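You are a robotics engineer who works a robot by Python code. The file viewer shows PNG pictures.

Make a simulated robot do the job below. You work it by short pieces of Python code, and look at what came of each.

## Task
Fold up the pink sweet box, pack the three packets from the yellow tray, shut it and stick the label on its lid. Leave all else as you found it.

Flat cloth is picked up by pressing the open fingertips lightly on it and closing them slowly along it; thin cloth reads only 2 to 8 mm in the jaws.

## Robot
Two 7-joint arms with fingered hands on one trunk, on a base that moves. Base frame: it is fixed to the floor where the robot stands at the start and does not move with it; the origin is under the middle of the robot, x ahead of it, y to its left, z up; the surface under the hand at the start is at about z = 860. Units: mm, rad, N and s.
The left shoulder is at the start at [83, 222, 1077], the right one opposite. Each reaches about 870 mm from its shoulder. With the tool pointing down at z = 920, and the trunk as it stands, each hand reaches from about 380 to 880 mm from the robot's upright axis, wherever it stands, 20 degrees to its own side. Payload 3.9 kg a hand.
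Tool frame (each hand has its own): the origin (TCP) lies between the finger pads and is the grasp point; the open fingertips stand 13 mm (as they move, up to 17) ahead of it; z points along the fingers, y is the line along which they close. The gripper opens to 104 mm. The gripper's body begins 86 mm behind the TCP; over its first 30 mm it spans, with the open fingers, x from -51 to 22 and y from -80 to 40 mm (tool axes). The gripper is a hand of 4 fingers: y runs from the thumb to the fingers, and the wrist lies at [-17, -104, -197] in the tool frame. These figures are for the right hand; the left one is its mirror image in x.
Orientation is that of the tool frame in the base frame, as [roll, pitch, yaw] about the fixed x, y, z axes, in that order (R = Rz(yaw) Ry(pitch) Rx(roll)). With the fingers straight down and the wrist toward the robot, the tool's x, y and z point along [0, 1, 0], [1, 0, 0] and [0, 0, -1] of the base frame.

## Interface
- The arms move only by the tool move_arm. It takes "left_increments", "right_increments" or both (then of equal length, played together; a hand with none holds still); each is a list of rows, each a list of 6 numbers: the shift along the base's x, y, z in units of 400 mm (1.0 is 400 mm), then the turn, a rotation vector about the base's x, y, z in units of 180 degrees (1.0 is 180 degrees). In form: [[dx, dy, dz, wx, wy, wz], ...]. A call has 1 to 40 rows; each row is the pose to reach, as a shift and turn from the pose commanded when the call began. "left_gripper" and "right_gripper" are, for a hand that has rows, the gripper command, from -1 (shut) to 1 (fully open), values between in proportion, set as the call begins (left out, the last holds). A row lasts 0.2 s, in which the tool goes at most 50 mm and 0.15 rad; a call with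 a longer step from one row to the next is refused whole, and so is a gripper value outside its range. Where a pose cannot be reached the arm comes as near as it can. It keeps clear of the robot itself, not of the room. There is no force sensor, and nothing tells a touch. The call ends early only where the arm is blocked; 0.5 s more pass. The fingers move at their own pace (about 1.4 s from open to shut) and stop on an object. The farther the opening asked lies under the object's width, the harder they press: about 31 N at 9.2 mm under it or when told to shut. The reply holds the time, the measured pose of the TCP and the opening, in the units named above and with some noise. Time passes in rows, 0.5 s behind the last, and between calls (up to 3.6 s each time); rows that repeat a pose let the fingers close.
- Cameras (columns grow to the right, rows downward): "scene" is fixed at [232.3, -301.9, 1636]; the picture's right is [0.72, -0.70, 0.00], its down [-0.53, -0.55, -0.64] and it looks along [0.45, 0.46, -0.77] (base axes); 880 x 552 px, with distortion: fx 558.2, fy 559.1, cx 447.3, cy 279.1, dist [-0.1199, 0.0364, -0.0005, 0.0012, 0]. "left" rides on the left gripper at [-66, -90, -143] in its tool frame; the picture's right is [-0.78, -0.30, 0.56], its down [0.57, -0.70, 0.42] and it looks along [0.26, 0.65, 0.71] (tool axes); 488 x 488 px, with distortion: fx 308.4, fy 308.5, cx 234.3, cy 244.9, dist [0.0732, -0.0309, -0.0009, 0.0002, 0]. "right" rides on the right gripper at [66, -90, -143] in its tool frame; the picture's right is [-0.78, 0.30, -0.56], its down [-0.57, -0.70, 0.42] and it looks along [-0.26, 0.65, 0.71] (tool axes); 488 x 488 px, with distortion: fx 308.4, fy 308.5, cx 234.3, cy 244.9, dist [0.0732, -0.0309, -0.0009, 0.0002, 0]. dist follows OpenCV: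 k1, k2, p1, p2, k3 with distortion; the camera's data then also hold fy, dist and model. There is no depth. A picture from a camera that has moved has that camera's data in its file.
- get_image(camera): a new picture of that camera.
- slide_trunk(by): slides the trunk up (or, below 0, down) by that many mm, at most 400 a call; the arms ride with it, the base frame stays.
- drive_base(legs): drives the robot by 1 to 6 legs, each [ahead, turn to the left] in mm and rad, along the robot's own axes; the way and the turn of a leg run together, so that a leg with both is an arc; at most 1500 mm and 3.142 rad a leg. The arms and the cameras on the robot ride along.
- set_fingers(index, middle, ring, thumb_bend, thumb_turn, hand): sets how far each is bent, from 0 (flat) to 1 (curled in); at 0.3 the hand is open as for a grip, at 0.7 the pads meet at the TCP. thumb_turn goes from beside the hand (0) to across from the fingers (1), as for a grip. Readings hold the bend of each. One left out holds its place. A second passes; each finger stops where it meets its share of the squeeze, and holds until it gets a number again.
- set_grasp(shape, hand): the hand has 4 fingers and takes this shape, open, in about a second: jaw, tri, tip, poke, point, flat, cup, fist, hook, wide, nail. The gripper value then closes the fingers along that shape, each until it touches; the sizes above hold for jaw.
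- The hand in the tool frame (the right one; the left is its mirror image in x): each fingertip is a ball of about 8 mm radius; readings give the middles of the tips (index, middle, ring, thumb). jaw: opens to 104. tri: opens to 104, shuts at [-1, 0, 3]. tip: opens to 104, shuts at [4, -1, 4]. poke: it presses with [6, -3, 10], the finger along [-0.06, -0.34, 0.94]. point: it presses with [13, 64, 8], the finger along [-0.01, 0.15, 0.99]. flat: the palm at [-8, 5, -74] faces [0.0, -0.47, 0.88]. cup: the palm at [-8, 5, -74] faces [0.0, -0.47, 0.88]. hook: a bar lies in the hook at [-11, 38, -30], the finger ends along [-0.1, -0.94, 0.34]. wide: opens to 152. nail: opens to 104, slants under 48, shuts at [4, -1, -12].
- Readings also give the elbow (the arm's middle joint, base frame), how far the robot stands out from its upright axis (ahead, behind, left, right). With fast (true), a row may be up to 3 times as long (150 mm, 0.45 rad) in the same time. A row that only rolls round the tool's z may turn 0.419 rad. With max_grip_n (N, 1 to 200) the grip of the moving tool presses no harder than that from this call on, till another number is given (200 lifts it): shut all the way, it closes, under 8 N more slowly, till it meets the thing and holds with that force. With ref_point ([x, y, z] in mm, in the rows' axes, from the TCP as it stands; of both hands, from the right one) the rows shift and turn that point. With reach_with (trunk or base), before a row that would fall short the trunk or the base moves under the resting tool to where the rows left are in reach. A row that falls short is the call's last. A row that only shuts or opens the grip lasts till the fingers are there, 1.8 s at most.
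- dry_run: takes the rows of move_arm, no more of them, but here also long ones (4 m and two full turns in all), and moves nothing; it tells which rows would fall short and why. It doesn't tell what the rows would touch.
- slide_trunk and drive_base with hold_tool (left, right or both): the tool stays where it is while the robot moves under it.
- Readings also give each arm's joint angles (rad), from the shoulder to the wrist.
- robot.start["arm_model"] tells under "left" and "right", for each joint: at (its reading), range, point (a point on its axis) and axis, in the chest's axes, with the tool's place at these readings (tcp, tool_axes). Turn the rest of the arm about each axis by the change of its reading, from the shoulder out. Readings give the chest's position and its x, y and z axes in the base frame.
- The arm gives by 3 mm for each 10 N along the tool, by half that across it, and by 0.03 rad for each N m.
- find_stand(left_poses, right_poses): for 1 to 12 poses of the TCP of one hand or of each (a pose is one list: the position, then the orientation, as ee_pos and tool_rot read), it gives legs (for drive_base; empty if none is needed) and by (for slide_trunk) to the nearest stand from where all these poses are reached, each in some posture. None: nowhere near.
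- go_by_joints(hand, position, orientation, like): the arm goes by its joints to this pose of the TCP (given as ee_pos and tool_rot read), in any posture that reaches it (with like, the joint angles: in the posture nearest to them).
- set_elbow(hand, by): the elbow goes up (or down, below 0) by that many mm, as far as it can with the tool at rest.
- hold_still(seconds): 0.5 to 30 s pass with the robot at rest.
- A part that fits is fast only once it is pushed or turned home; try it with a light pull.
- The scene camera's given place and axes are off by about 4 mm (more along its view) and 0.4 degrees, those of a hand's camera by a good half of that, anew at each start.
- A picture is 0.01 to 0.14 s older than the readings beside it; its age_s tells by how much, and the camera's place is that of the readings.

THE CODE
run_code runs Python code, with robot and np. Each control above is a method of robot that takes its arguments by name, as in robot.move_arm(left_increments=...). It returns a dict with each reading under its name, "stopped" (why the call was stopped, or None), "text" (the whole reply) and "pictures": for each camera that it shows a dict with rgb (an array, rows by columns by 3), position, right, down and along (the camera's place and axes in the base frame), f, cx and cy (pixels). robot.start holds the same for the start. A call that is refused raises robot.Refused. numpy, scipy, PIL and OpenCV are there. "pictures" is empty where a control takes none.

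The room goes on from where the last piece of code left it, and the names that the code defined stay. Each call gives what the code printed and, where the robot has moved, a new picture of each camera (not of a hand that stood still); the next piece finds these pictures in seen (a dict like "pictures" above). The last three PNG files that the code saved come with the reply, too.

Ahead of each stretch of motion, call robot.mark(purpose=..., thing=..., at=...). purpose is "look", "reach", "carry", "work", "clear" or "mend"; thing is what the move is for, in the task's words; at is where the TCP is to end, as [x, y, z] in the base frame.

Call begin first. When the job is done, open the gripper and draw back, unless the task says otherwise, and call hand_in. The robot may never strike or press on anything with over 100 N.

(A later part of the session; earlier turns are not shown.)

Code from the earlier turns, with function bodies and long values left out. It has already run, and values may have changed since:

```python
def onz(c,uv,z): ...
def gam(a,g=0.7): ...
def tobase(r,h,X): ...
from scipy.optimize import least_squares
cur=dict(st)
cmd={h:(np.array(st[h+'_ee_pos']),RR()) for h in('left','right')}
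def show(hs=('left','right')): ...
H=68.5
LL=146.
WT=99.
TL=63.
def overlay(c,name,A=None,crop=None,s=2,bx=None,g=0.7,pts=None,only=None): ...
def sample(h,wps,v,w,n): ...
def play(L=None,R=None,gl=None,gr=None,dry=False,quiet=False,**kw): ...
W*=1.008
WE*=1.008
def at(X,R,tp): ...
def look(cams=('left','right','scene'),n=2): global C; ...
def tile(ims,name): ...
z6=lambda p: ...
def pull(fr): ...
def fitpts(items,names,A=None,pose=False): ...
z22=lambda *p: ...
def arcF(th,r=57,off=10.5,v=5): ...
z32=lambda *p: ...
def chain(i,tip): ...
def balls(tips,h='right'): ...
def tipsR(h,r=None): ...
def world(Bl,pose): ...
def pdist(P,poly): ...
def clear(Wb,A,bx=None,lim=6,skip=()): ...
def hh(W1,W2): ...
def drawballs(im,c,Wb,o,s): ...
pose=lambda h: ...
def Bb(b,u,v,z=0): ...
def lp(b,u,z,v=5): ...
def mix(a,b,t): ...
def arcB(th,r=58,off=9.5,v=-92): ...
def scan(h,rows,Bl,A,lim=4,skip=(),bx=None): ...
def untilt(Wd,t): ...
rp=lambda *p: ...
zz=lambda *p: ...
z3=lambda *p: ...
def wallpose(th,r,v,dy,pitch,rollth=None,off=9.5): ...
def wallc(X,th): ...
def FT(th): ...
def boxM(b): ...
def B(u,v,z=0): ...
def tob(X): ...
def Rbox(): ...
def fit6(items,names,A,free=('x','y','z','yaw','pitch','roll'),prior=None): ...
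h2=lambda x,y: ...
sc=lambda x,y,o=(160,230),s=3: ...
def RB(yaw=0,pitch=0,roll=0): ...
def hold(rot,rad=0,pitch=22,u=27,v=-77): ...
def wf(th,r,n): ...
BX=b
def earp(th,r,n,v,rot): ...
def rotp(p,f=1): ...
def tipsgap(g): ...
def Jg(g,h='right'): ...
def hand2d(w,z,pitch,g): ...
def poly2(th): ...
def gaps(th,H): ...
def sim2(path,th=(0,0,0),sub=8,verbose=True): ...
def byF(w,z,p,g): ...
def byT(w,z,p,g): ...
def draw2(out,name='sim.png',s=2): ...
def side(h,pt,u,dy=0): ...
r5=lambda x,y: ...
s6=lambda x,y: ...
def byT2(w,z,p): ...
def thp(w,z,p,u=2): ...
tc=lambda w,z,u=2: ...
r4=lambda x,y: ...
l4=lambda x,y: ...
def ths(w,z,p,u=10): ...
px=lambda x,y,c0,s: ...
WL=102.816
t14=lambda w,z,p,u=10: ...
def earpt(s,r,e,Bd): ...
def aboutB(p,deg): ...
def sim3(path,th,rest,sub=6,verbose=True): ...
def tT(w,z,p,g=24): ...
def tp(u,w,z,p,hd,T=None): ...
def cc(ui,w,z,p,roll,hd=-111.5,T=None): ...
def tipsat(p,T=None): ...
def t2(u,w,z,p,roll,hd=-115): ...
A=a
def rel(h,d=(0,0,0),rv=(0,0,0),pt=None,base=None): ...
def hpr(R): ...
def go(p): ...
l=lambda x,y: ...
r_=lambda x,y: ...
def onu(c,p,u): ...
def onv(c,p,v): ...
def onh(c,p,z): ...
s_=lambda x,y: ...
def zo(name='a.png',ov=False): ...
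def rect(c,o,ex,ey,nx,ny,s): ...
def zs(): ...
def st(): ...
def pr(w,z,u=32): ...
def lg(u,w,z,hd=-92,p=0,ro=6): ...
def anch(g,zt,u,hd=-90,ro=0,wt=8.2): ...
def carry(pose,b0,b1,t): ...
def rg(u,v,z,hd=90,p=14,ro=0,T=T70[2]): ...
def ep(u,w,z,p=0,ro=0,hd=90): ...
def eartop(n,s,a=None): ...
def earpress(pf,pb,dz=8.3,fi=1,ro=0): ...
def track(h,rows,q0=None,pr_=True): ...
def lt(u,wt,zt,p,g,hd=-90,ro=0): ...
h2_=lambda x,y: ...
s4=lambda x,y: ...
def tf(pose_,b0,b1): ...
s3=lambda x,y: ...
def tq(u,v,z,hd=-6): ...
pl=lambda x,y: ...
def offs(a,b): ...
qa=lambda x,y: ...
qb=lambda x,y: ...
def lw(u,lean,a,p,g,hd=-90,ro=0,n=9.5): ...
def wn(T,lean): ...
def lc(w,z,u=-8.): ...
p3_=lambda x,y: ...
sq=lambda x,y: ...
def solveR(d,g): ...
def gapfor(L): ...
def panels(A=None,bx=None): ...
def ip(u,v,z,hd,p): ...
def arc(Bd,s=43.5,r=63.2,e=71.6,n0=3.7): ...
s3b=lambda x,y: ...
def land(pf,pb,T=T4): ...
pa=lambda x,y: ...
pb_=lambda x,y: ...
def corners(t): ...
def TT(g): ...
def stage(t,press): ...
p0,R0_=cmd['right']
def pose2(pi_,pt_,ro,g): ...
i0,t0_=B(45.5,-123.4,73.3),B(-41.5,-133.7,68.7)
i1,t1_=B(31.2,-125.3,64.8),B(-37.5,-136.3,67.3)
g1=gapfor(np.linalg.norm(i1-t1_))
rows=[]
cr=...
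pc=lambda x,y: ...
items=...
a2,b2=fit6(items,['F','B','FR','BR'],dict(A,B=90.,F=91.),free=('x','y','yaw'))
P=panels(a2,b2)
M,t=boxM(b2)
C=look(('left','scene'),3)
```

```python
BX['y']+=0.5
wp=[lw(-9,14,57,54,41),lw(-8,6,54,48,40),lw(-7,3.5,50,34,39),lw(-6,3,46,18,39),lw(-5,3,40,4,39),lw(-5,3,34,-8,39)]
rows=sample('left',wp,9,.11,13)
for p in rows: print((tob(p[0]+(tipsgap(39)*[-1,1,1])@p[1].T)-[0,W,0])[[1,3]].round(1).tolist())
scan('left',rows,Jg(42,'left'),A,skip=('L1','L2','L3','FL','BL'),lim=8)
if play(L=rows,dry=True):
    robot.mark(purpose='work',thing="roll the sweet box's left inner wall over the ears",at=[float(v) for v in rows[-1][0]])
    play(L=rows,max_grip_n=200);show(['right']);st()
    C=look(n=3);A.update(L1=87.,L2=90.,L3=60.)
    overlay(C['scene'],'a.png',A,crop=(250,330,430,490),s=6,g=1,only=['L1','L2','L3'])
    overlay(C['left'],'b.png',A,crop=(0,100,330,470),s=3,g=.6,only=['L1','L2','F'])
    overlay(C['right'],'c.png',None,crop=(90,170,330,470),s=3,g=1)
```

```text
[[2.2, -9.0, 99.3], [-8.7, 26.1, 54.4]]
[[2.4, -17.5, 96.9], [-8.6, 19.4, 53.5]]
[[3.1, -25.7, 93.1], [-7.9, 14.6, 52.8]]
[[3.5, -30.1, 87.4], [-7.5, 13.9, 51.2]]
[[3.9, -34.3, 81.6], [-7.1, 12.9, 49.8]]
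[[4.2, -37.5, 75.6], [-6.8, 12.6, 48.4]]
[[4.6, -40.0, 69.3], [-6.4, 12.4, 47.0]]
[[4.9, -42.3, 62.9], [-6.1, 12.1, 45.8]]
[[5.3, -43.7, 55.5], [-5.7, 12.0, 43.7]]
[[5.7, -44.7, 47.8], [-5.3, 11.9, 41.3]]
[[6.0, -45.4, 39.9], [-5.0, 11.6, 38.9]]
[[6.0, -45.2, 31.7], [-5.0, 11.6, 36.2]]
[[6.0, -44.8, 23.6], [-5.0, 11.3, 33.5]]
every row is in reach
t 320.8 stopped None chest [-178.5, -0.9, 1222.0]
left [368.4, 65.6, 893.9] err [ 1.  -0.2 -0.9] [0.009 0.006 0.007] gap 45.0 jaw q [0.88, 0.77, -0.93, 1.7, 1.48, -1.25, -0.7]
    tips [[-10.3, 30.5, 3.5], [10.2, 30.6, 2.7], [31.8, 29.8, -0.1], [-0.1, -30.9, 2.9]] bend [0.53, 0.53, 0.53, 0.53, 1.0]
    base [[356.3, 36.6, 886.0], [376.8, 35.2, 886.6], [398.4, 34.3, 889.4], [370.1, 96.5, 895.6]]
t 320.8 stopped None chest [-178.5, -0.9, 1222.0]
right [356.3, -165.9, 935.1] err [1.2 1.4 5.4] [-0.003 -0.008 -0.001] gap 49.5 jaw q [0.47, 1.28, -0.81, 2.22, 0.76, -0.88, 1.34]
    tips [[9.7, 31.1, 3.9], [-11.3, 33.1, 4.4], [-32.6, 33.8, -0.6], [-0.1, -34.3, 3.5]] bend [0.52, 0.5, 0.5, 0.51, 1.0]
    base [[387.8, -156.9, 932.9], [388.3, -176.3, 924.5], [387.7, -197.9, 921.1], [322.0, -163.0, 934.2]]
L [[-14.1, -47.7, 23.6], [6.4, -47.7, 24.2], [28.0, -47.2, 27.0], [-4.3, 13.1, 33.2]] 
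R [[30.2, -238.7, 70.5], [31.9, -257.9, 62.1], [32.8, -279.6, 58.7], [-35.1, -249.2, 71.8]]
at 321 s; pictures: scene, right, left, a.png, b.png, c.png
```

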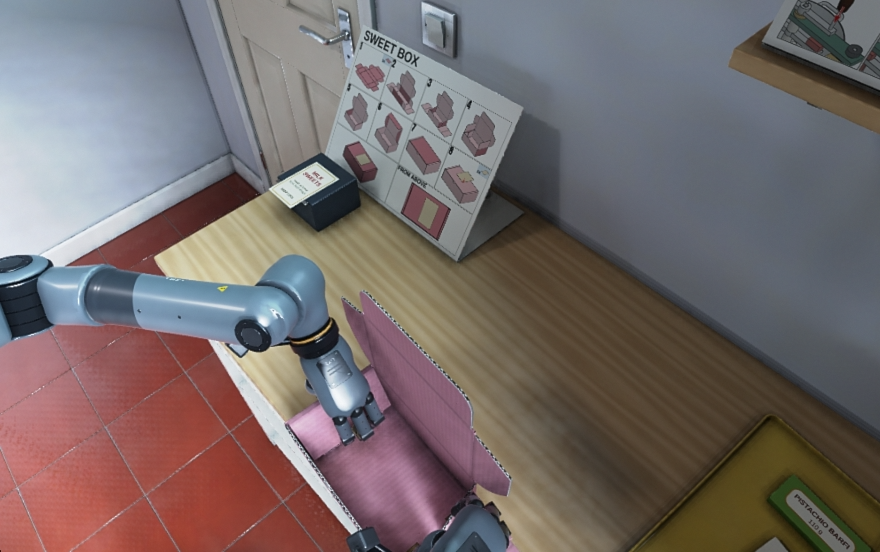

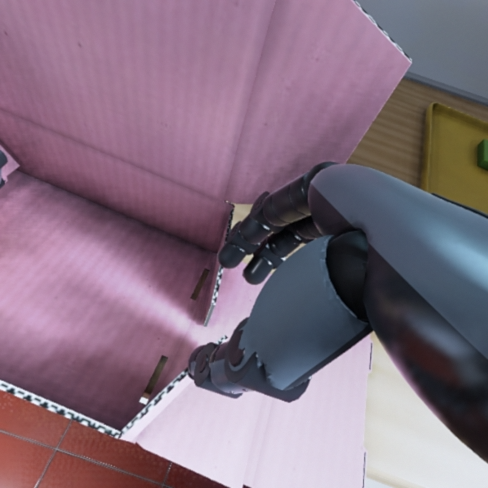

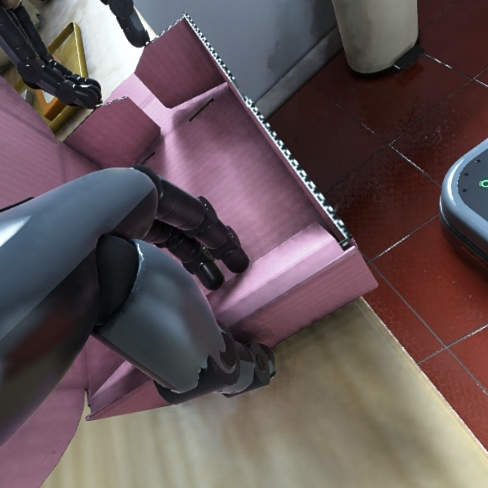

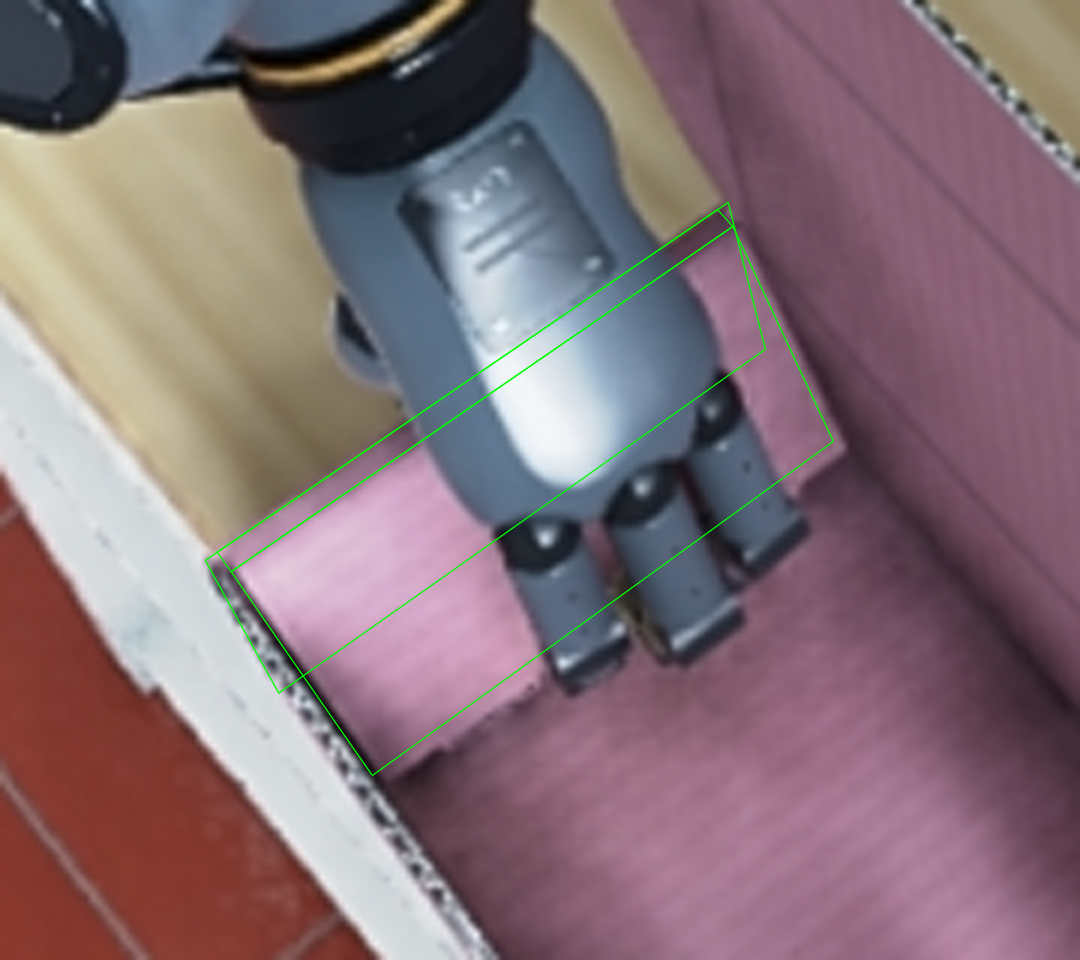

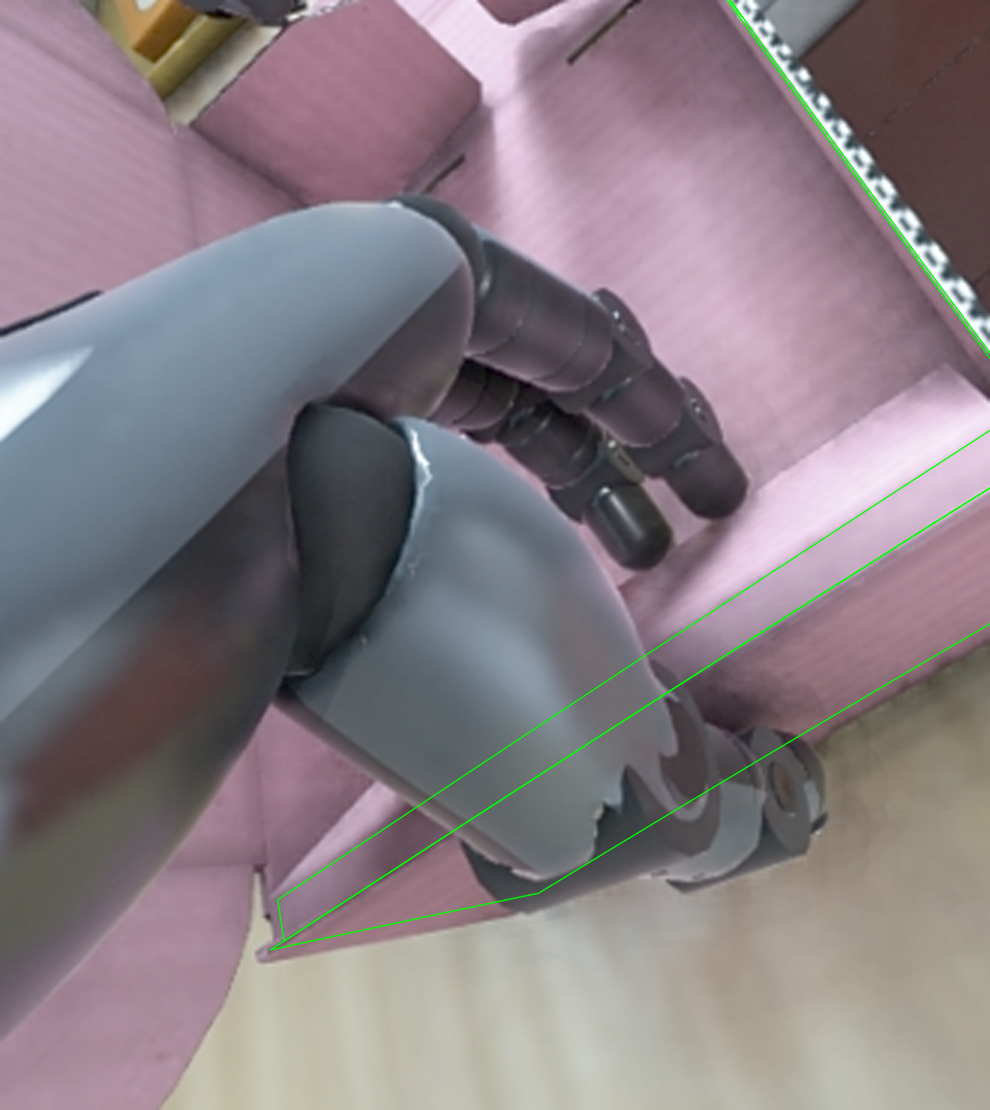

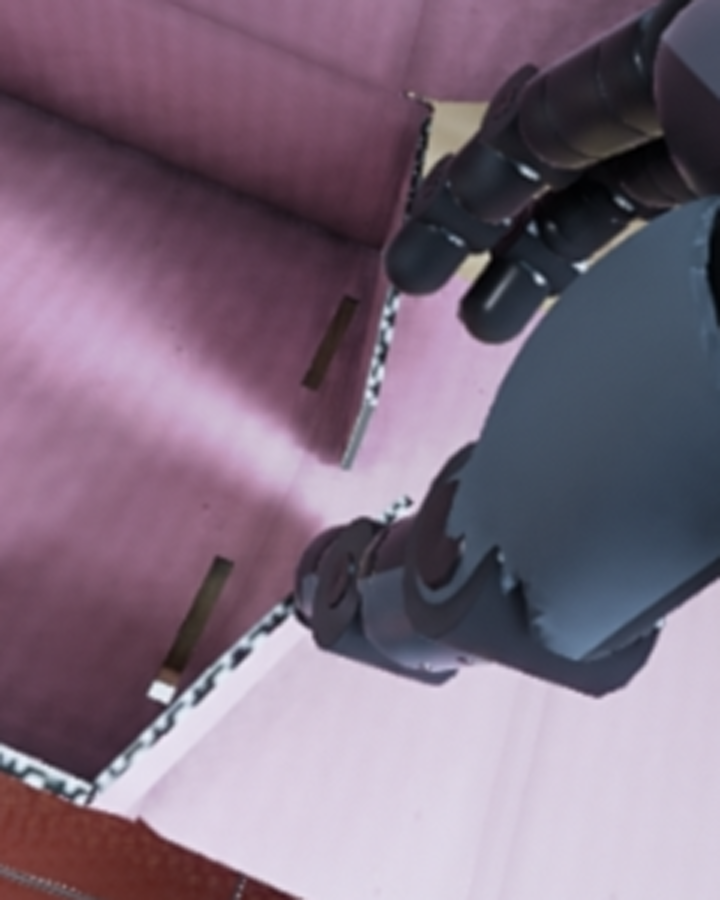

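```python
import inspect
C=look()
from PIL import Image
for k in C:
    print(k, C[k]['rgb'].shape)
im=np.concatenate([C['left']['rgb'],C['right']['rgb']],1)
Image.fromarray(gam(im,0.7) if 'gam' in globals() else im).resize((1952,976),Image.BICUBIC).save('a.png')
Image.fromarray(C['scene']['rgb']).resize((1760,1104),Image.BICUBIC).save('b.png')
st()
```

```text
left (488, 488, 3)
right (488, 488, 3)
scene (552, 880, 3)
L [[-14.1, -47.7, 23.6], [6.4, -47.7, 24.2], [28.0, -47.2, 27.0], [-4.3, 13.1, 33.2]] 
R [[30.2, -238.7, 70.5], [31.9, -257.9, 62.1], [32.8, -279.6, 58.7], [-35.1, -249.2, 71.8]]
at 321 s; pictures: a.png, b.png
```

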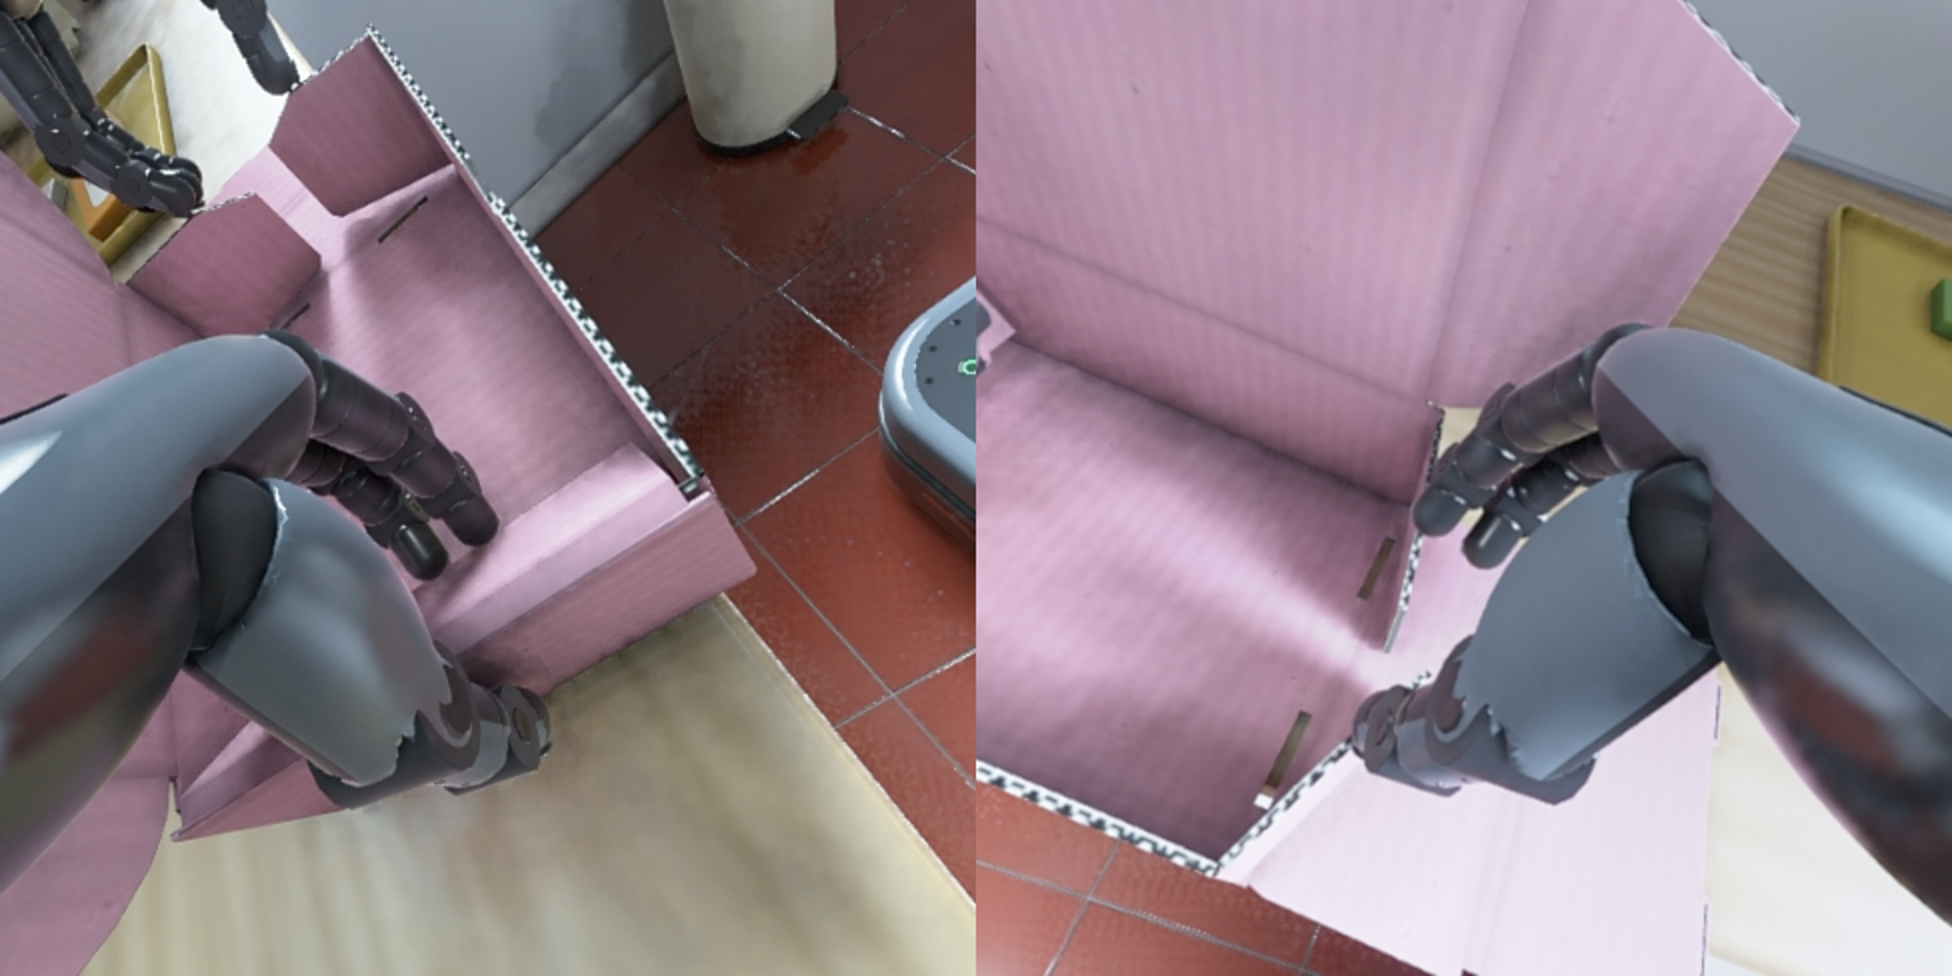

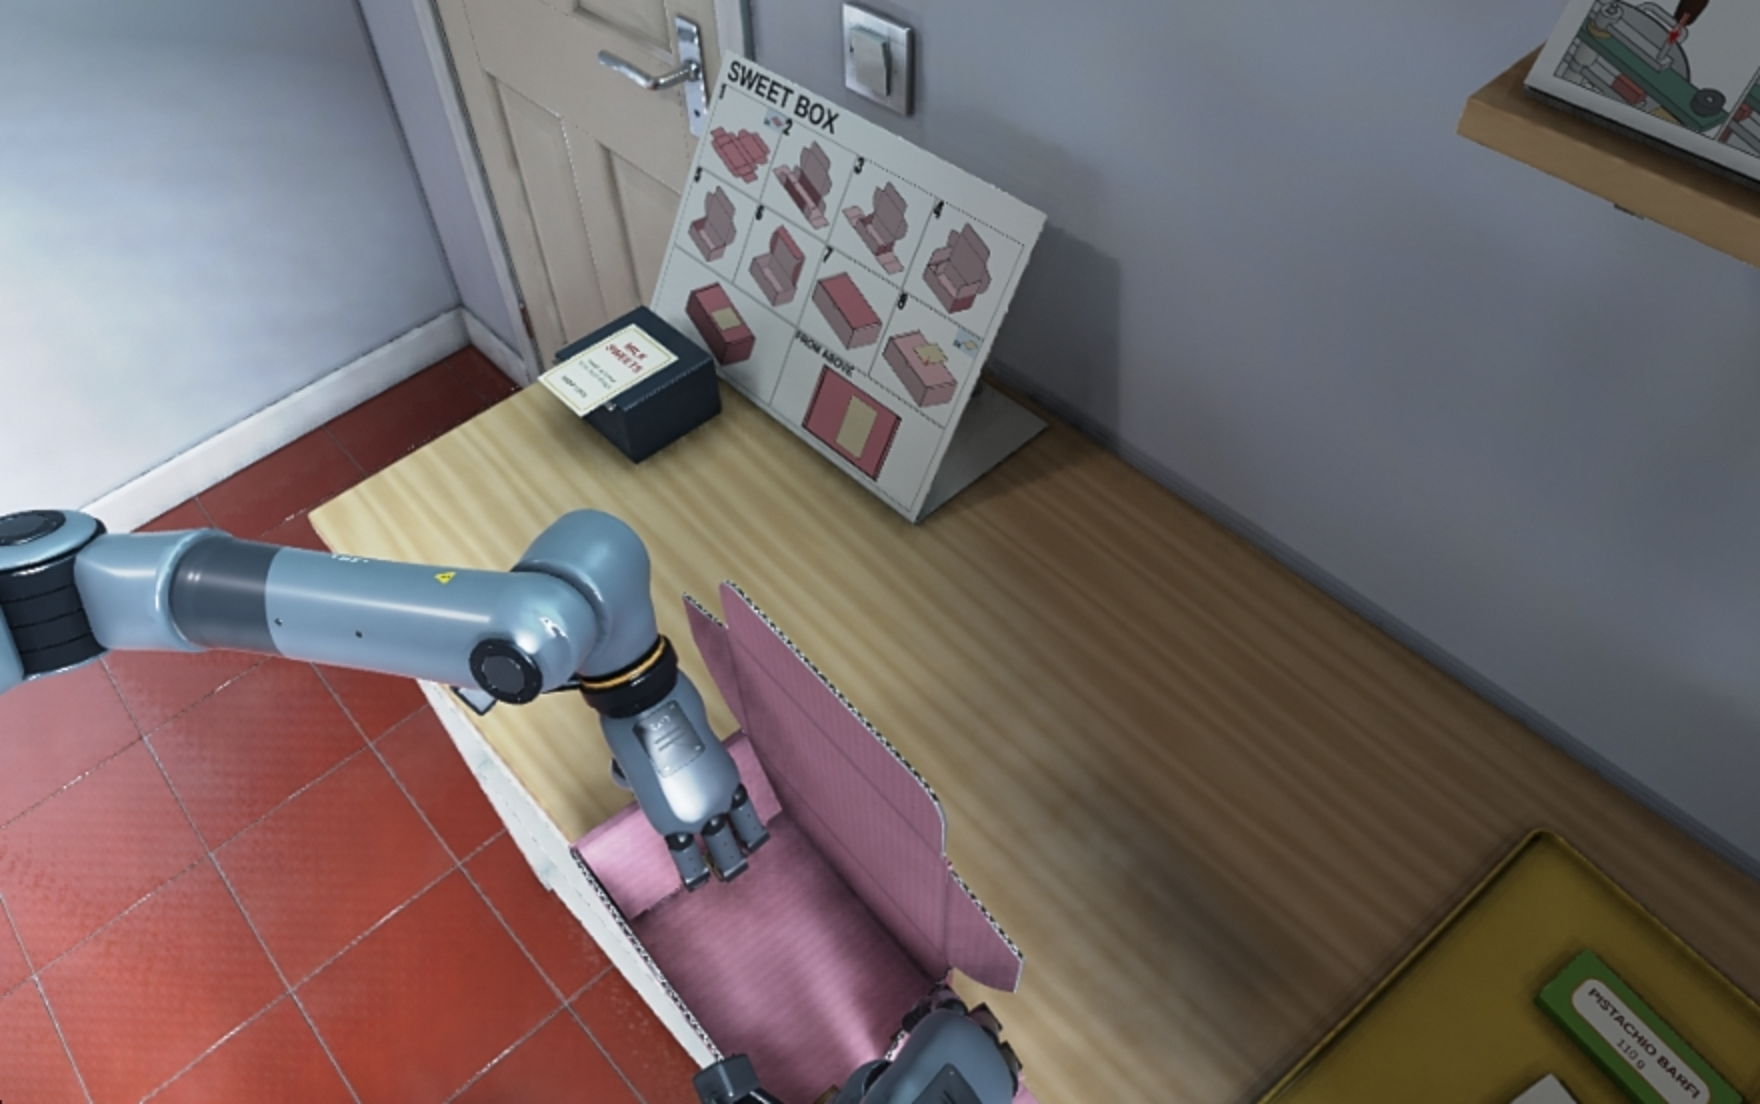

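```python
show()
print(W,WE,H,WL,LL,WT,TL)
for g in (44,38,32,26,20,13,6):
    p=lw(-5,3,34,-8,g); print(g,(tob(p[0])-[0,W,0]).round(1))
```

```text
t 320.8 stopped None chest [-178.5, -0.9, 1222.0]
left [368.4, 65.6, 893.9] err [ 1.  -0.2 -0.9] [0.009 0.006 0.007] gap 45.0 jaw q [0.88, 0.77, -0.93, 1.7, 1.48, -1.25, -0.7]
    tips [[-10.3, 30.5, 3.5], [10.2, 30.6, 2.7], [31.8, 29.8, -0.1], [-0.1, -30.9, 2.9]] bend [0.53, 0.53, 0.53, 0.53, 1.0]
    base [[356.3, 36.6, 886.0], [376.8, 35.2, 886.6], [398.4, 34.3, 889.4], [370.1, 96.5, 895.6]]
right [356.3, -165.9, 935.1] err [1.2 1.4 5.4] [-0.003 -0.008 -0.001] gap 49.5 jaw q [0.47, 1.28, -0.81, 2.22, 0.76, -0.88, 1.34]
    tips [[9.7, 31.1, 3.9], [-11.3, 33.1, 4.4], [-32.6, 33.8, -0.6], [-0.1, -34.3, 3.5]] bend [0.52, 0.5, 0.5, 0.51, 1.0]
    base [[387.8, -156.9, 932.9], [388.3, -176.3, 924.5], [387.7, -197.9, 921.1], [322.0, -163.0, 934.2]]
115.416 111.5856 68.5 102.816 146.0 99.0 63.0
44 [[ -5.  -20.3  32.1]]
38 [[ -5.  -17.3  32.5]]
32 [[ -5.  -14.2  32.9]]
26 [[ -5.  -11.1  33.3]]
20 [[-5.  -8.  33.8]]
13 [[-5.  -4.3 34.3]]
6 [[-5.  -0.7 34.8]]
at 321 s; pictures: none, as the robot has not moved
```

```python
p1=lw(-5,3,33,-8,27);p2=lw(-5,3,32,-8,15)
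robot.mark(purpose='work',thing='left inner wall of the sweet box',at=[float(x) for x in p2[0]])
play(L=[cmd['left'],p1],gl=32,quiet=True);st()
play(L=[p1,p2],gl=20);st()
C=look(('left','right'))
tile([overlay(C['left'],None,crop=(60,140,420,440),s=3),overlay(C['right'],None,crop=(0,100,300,460),s=2.5)],'a.png')
```

```text
L [[-13.6, -33.2, 26.6], [5.8, -34.1, 25.8], [26.7, -34.5, 27.9], [-6.0, 2.3, 32.8]] 
R [[29.2, -240.1, 70.0], [31.0, -259.4, 61.6], [31.8, -281.0, 58.2], [-34.5, -250.3, 72.8]]
t 323.3 stopped None chest [-178.4, -0.6, 1222.1]
left [368.1, 77.2, 894.6] err [-0.1 -0.9  0. ] [0.003 0.009 0.012] gap 22.6 jaw q [0.87, 0.79, -0.91, 1.71, 1.49, -1.25, -0.72]
    tips [[-8.2, 17.9, 2.9], [10.4, 18.7, 2.8], [31.2, 18.1, 0.1], [0.1, -14.4, 1.1]] bend [0.63, 0.62, 0.63, 0.63, 1.0]
    base [[358.9, 60.4, 889.3], [377.4, 58.5, 889.1], [398.2, 57.6, 891.7], [369.0, 91.6, 895.5]]
L [[-13.1, -23.8, 26.9], [5.5, -24.4, 26.7], [26.3, -23.9, 29.3], [-5.1, 8.0, 33.1]] 
R [[29.0, -239.6, 67.5], [30.8, -258.9, 59.0], [31.6, -280.5, 55.6], [-35.8, -250.4, 69.8]]
at 323 s; pictures: scene, left, a.png
```

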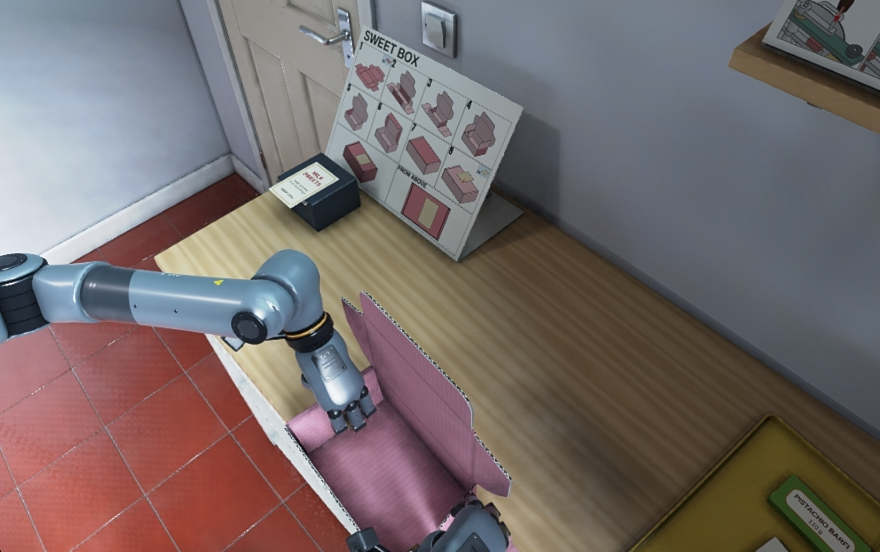

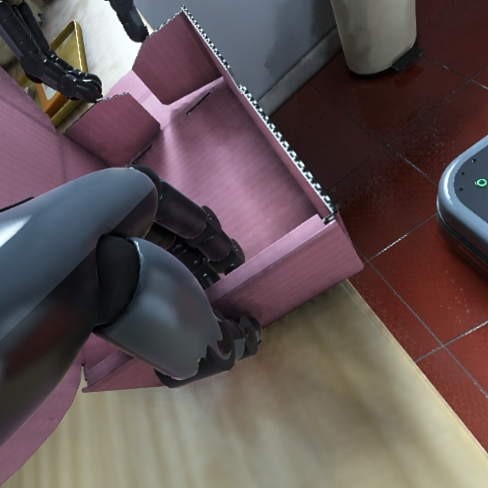

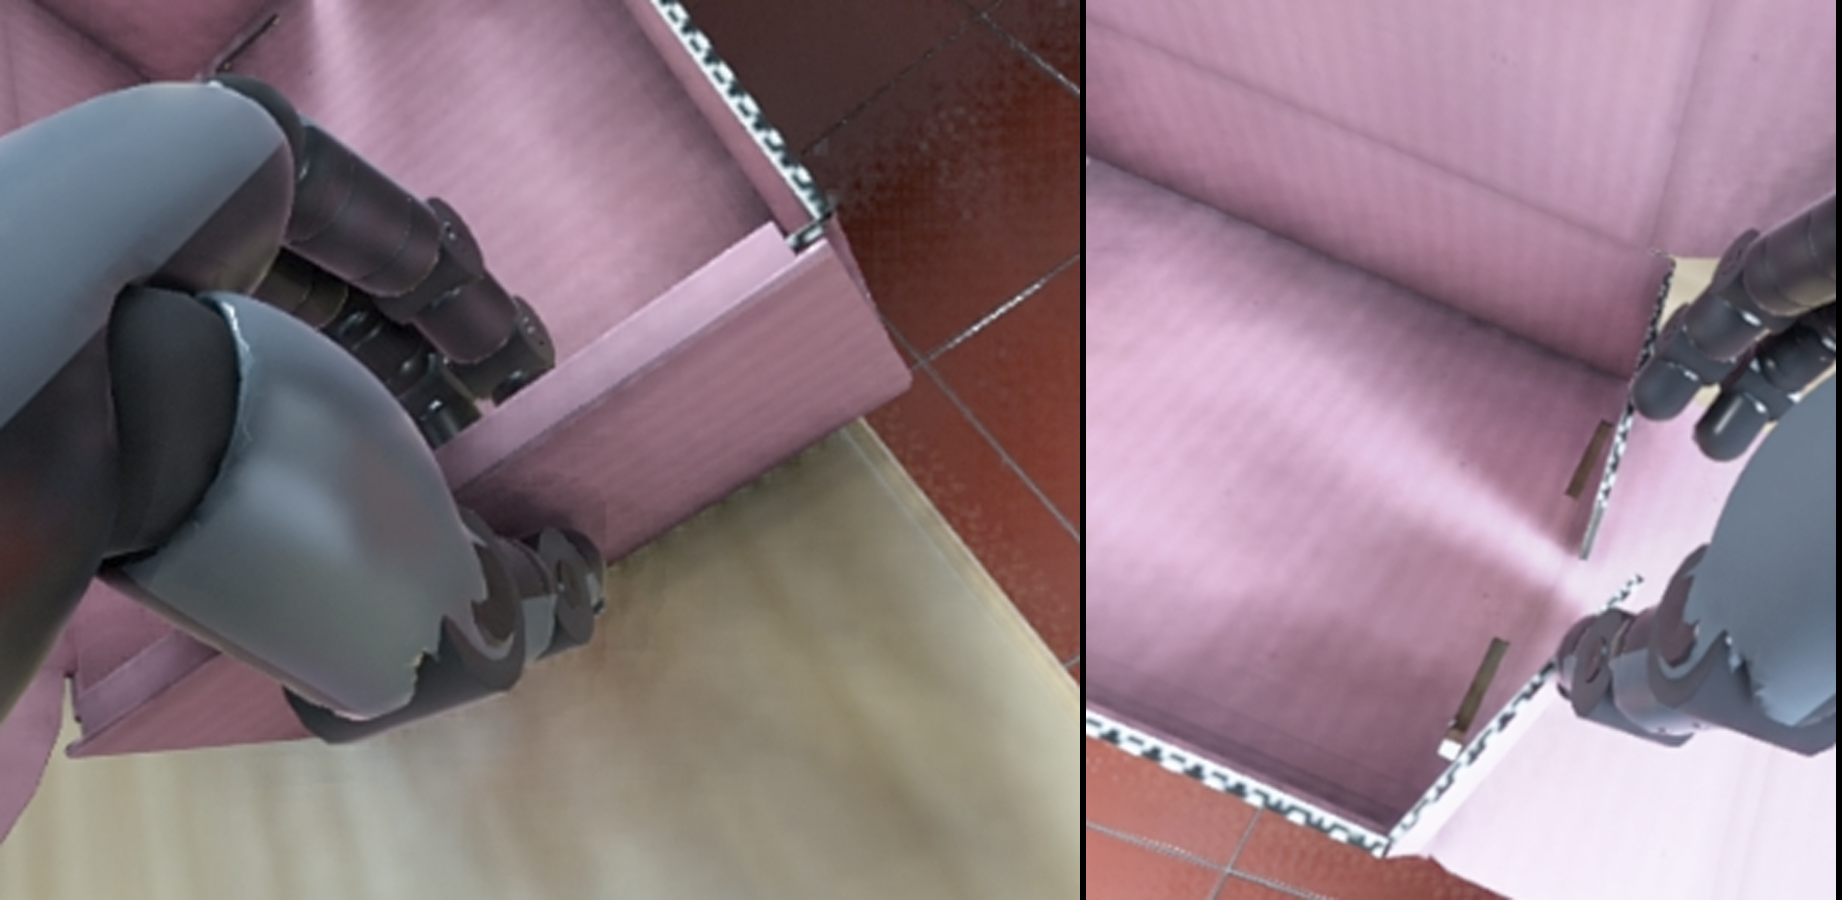

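```python
C=look()
A2=dict(A,L1=90,L2=90,L3=72)
only=['base','F','B','FR','BR','L1','L2','L3','slotR1','slotR-1','FL']
print(list(panels(A2).keys()))
tile([overlay(C['left'],None,A2,crop=(40,0,400,420),s=2.6),overlay(C['right'],None,A2,crop=(0,100,330,488),s=2.8)],'a.png')
overlay(C['scene'],'b.png',A2,crop=(260,270,560,552),s=4);show()
```

```text
['base', 'F', 'B', 'lid', 'tuck', 'FL', 'BL', 'L1', 'L2', 'L3', 'DL', 'slotL1', 'slotL-1', 'FR', 'BR', 'R1', 'R2', 'R3', 'DR', 'slotR1', 'slotR-1']
t 323.3 stopped None chest [-178.4, -0.6, 1222.1]
left [368.1, 77.2, 894.6] err [-0.1 -0.9  0. ] [0.003 0.009 0.012] gap 22.6 jaw q [0.87, 0.79, -0.91, 1.71, 1.49, -1.25, -0.72]
    tips [[-8.2, 17.9, 2.9], [10.4, 18.7, 2.8], [31.2, 18.1, 0.1], [0.1, -14.4, 1.1]] bend [0.63, 0.62, 0.63, 0.63, 1.0]
    base [[358.9, 60.4, 889.3], [377.4, 58.5, 889.1], [398.2, 57.6, 891.7], [369.0, 91.6, 895.5]]
right [355.1, -166.8, 932.2] err [0.  0.5 2.5] [-0.001 -0.004 -0.   ] gap 49.5 jaw q [0.46, 1.28, -0.81, 2.22, 0.76, -0.88, 1.34]
    tips [[9.7, 31.1, 3.9], [-11.3, 33.1, 4.4], [-32.6, 33.8, -0.6], [0.0, -33.9, 2.7]] bend [0.52, 0.5, 0.5, 0.51, 1.0]
    base [[386.6, -157.8, 929.9], [387.0, -177.1, 921.4], [386.5, -198.7, 918.0], [321.2, -164.2, 932.2]]
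at 323 s; pictures: a.png, b.png
```

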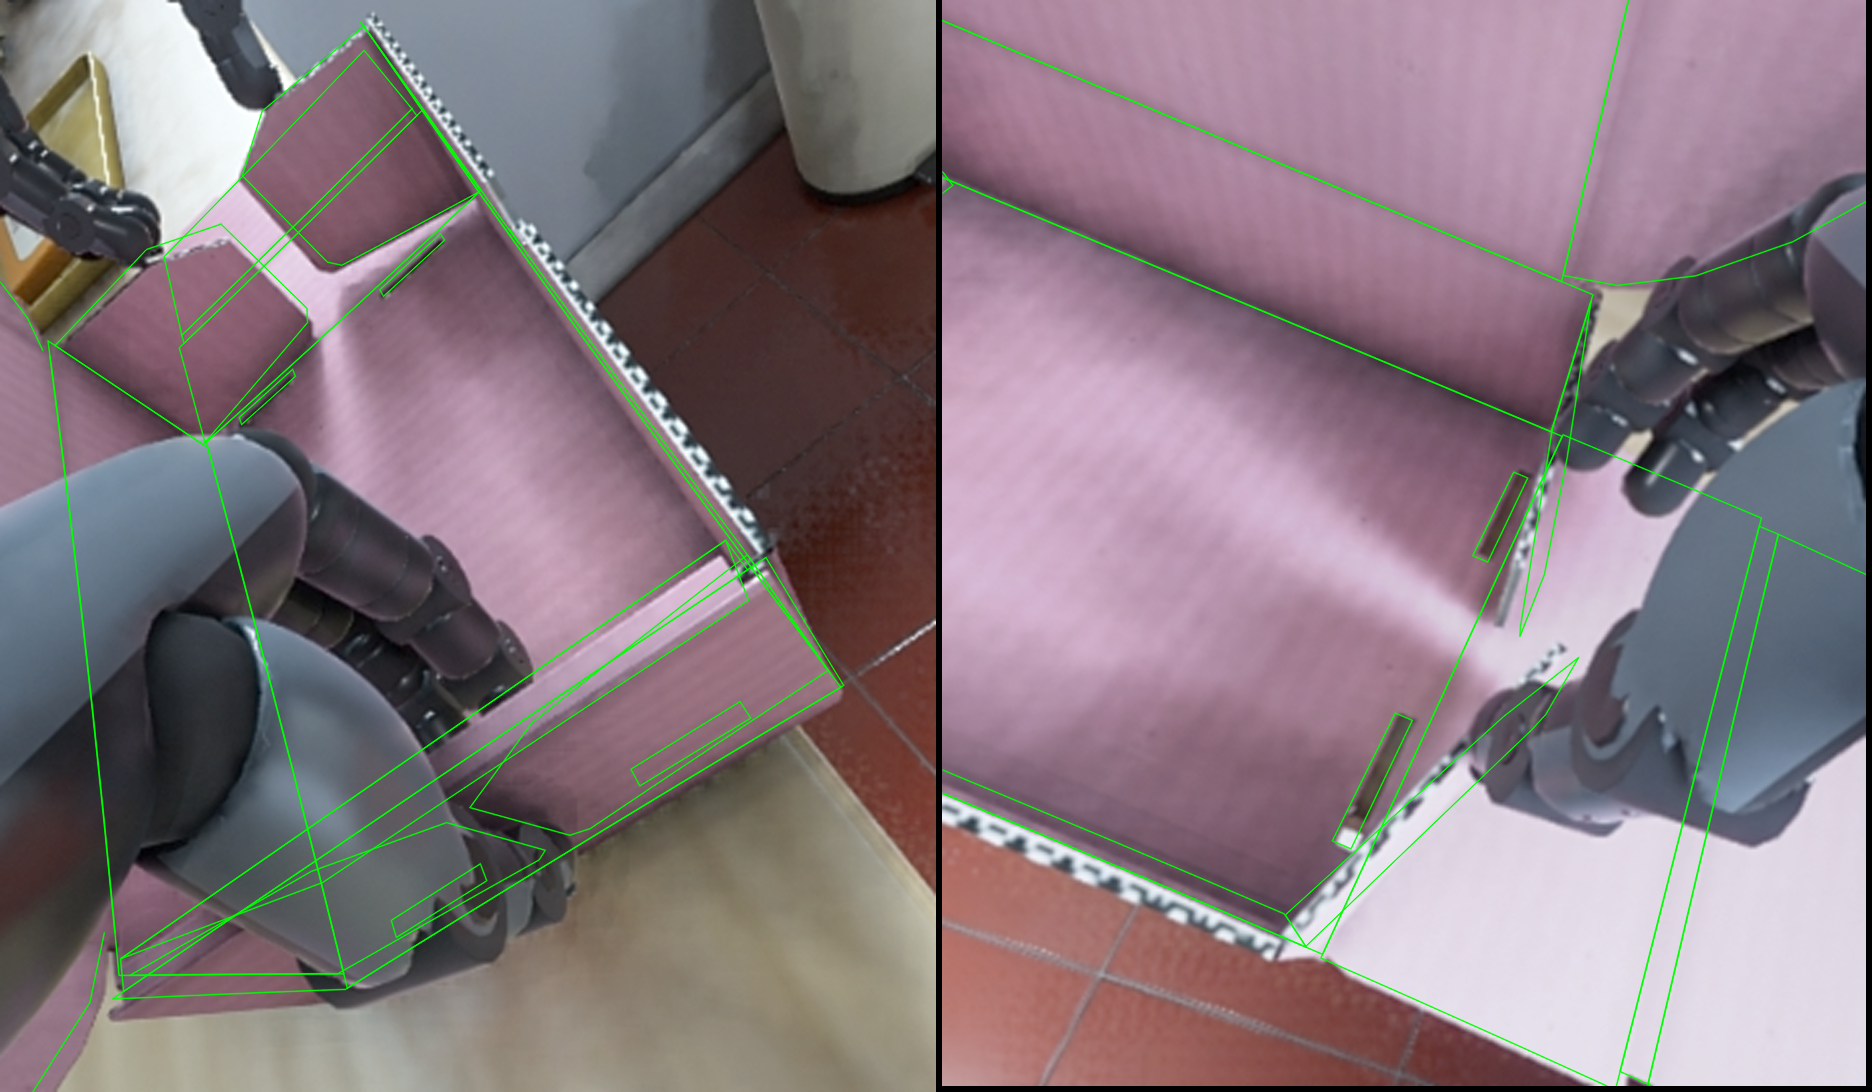

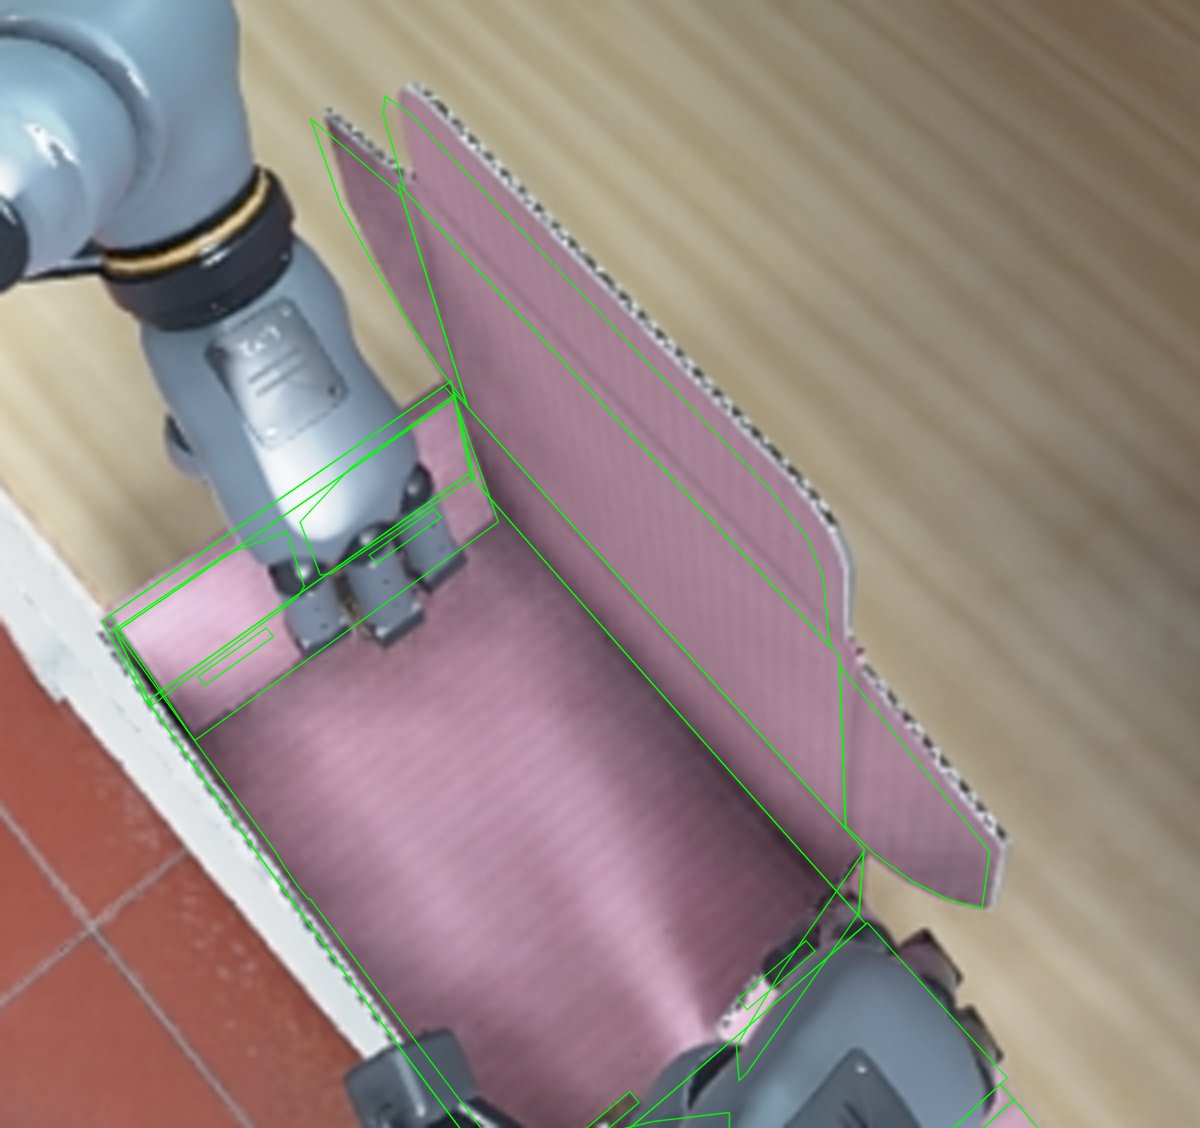

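```python
Rl=cmd['left'][1]
p3=(B(-5,W-3.2,34.0),Rl);p4=(B(-5,W-3.2,31.5),Rl)
print(tob(cmd['left'][0])-[0,W,0])
robot.mark(purpose='work',thing='left inner wall of the sweet box',at=[float(x) for x in p4[0]])
play(L=[p3,p3,p3,p4],gl=6);st()
C=look()
A2=dict(A,L1=90,L2=90,L3=90,F=88.5,B=88.5,BR=81)
tile([overlay(C['left'],None,None,crop=(40,0,400,420),s=2.6),overlay(C['right'],None,A2,crop=(0,100,330,488),s=2.8)],'a.png')
tile([overlay(C['scene'],None,None,crop=(270,350,410,480),s=7),overlay(C['scene'],None,A2,crop=(270,350,410,480),s=7)],'b.png')
```

```text
[[-5.    -5.516 32.2  ]]
t 324.6 stopped None chest [-176.9, 0.4, 1221.5]
left [368.6, 79.9, 893.2] err [ 0.2 -0.5 -0.7] [0.006 0.011 0.009] gap 13.4 jaw q [0.87, 0.79, -0.91, 1.7, 1.5, -1.26, -0.73]
    tips [[-7.8, 11.6, 3.0], [11.3, 13.3, 2.2], [30.7, 14.3, -1.6], [1.7, -8.0, 0.0]] bend [0.68, 0.67, 0.67, 0.66, 1.0]
    base [[360.1, 69.3, 888.6], [379.1, 66.4, 889.0], [398.4, 63.8, 892.4], [370.8, 87.7, 894.3]]
L [[-12.5, -14.8, 26.2], [6.6, -16.4, 26.6], [26.1, -17.7, 30.0], [-3.1, 4.3, 31.9]] 
R [[29.8, -238.6, 68.1], [31.0, -257.8, 59.5], [31.9, -279.4, 56.1], [-35.6, -249.2, 70.3]]
at 325 s; pictures: scene, left, a.png, b.png
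```

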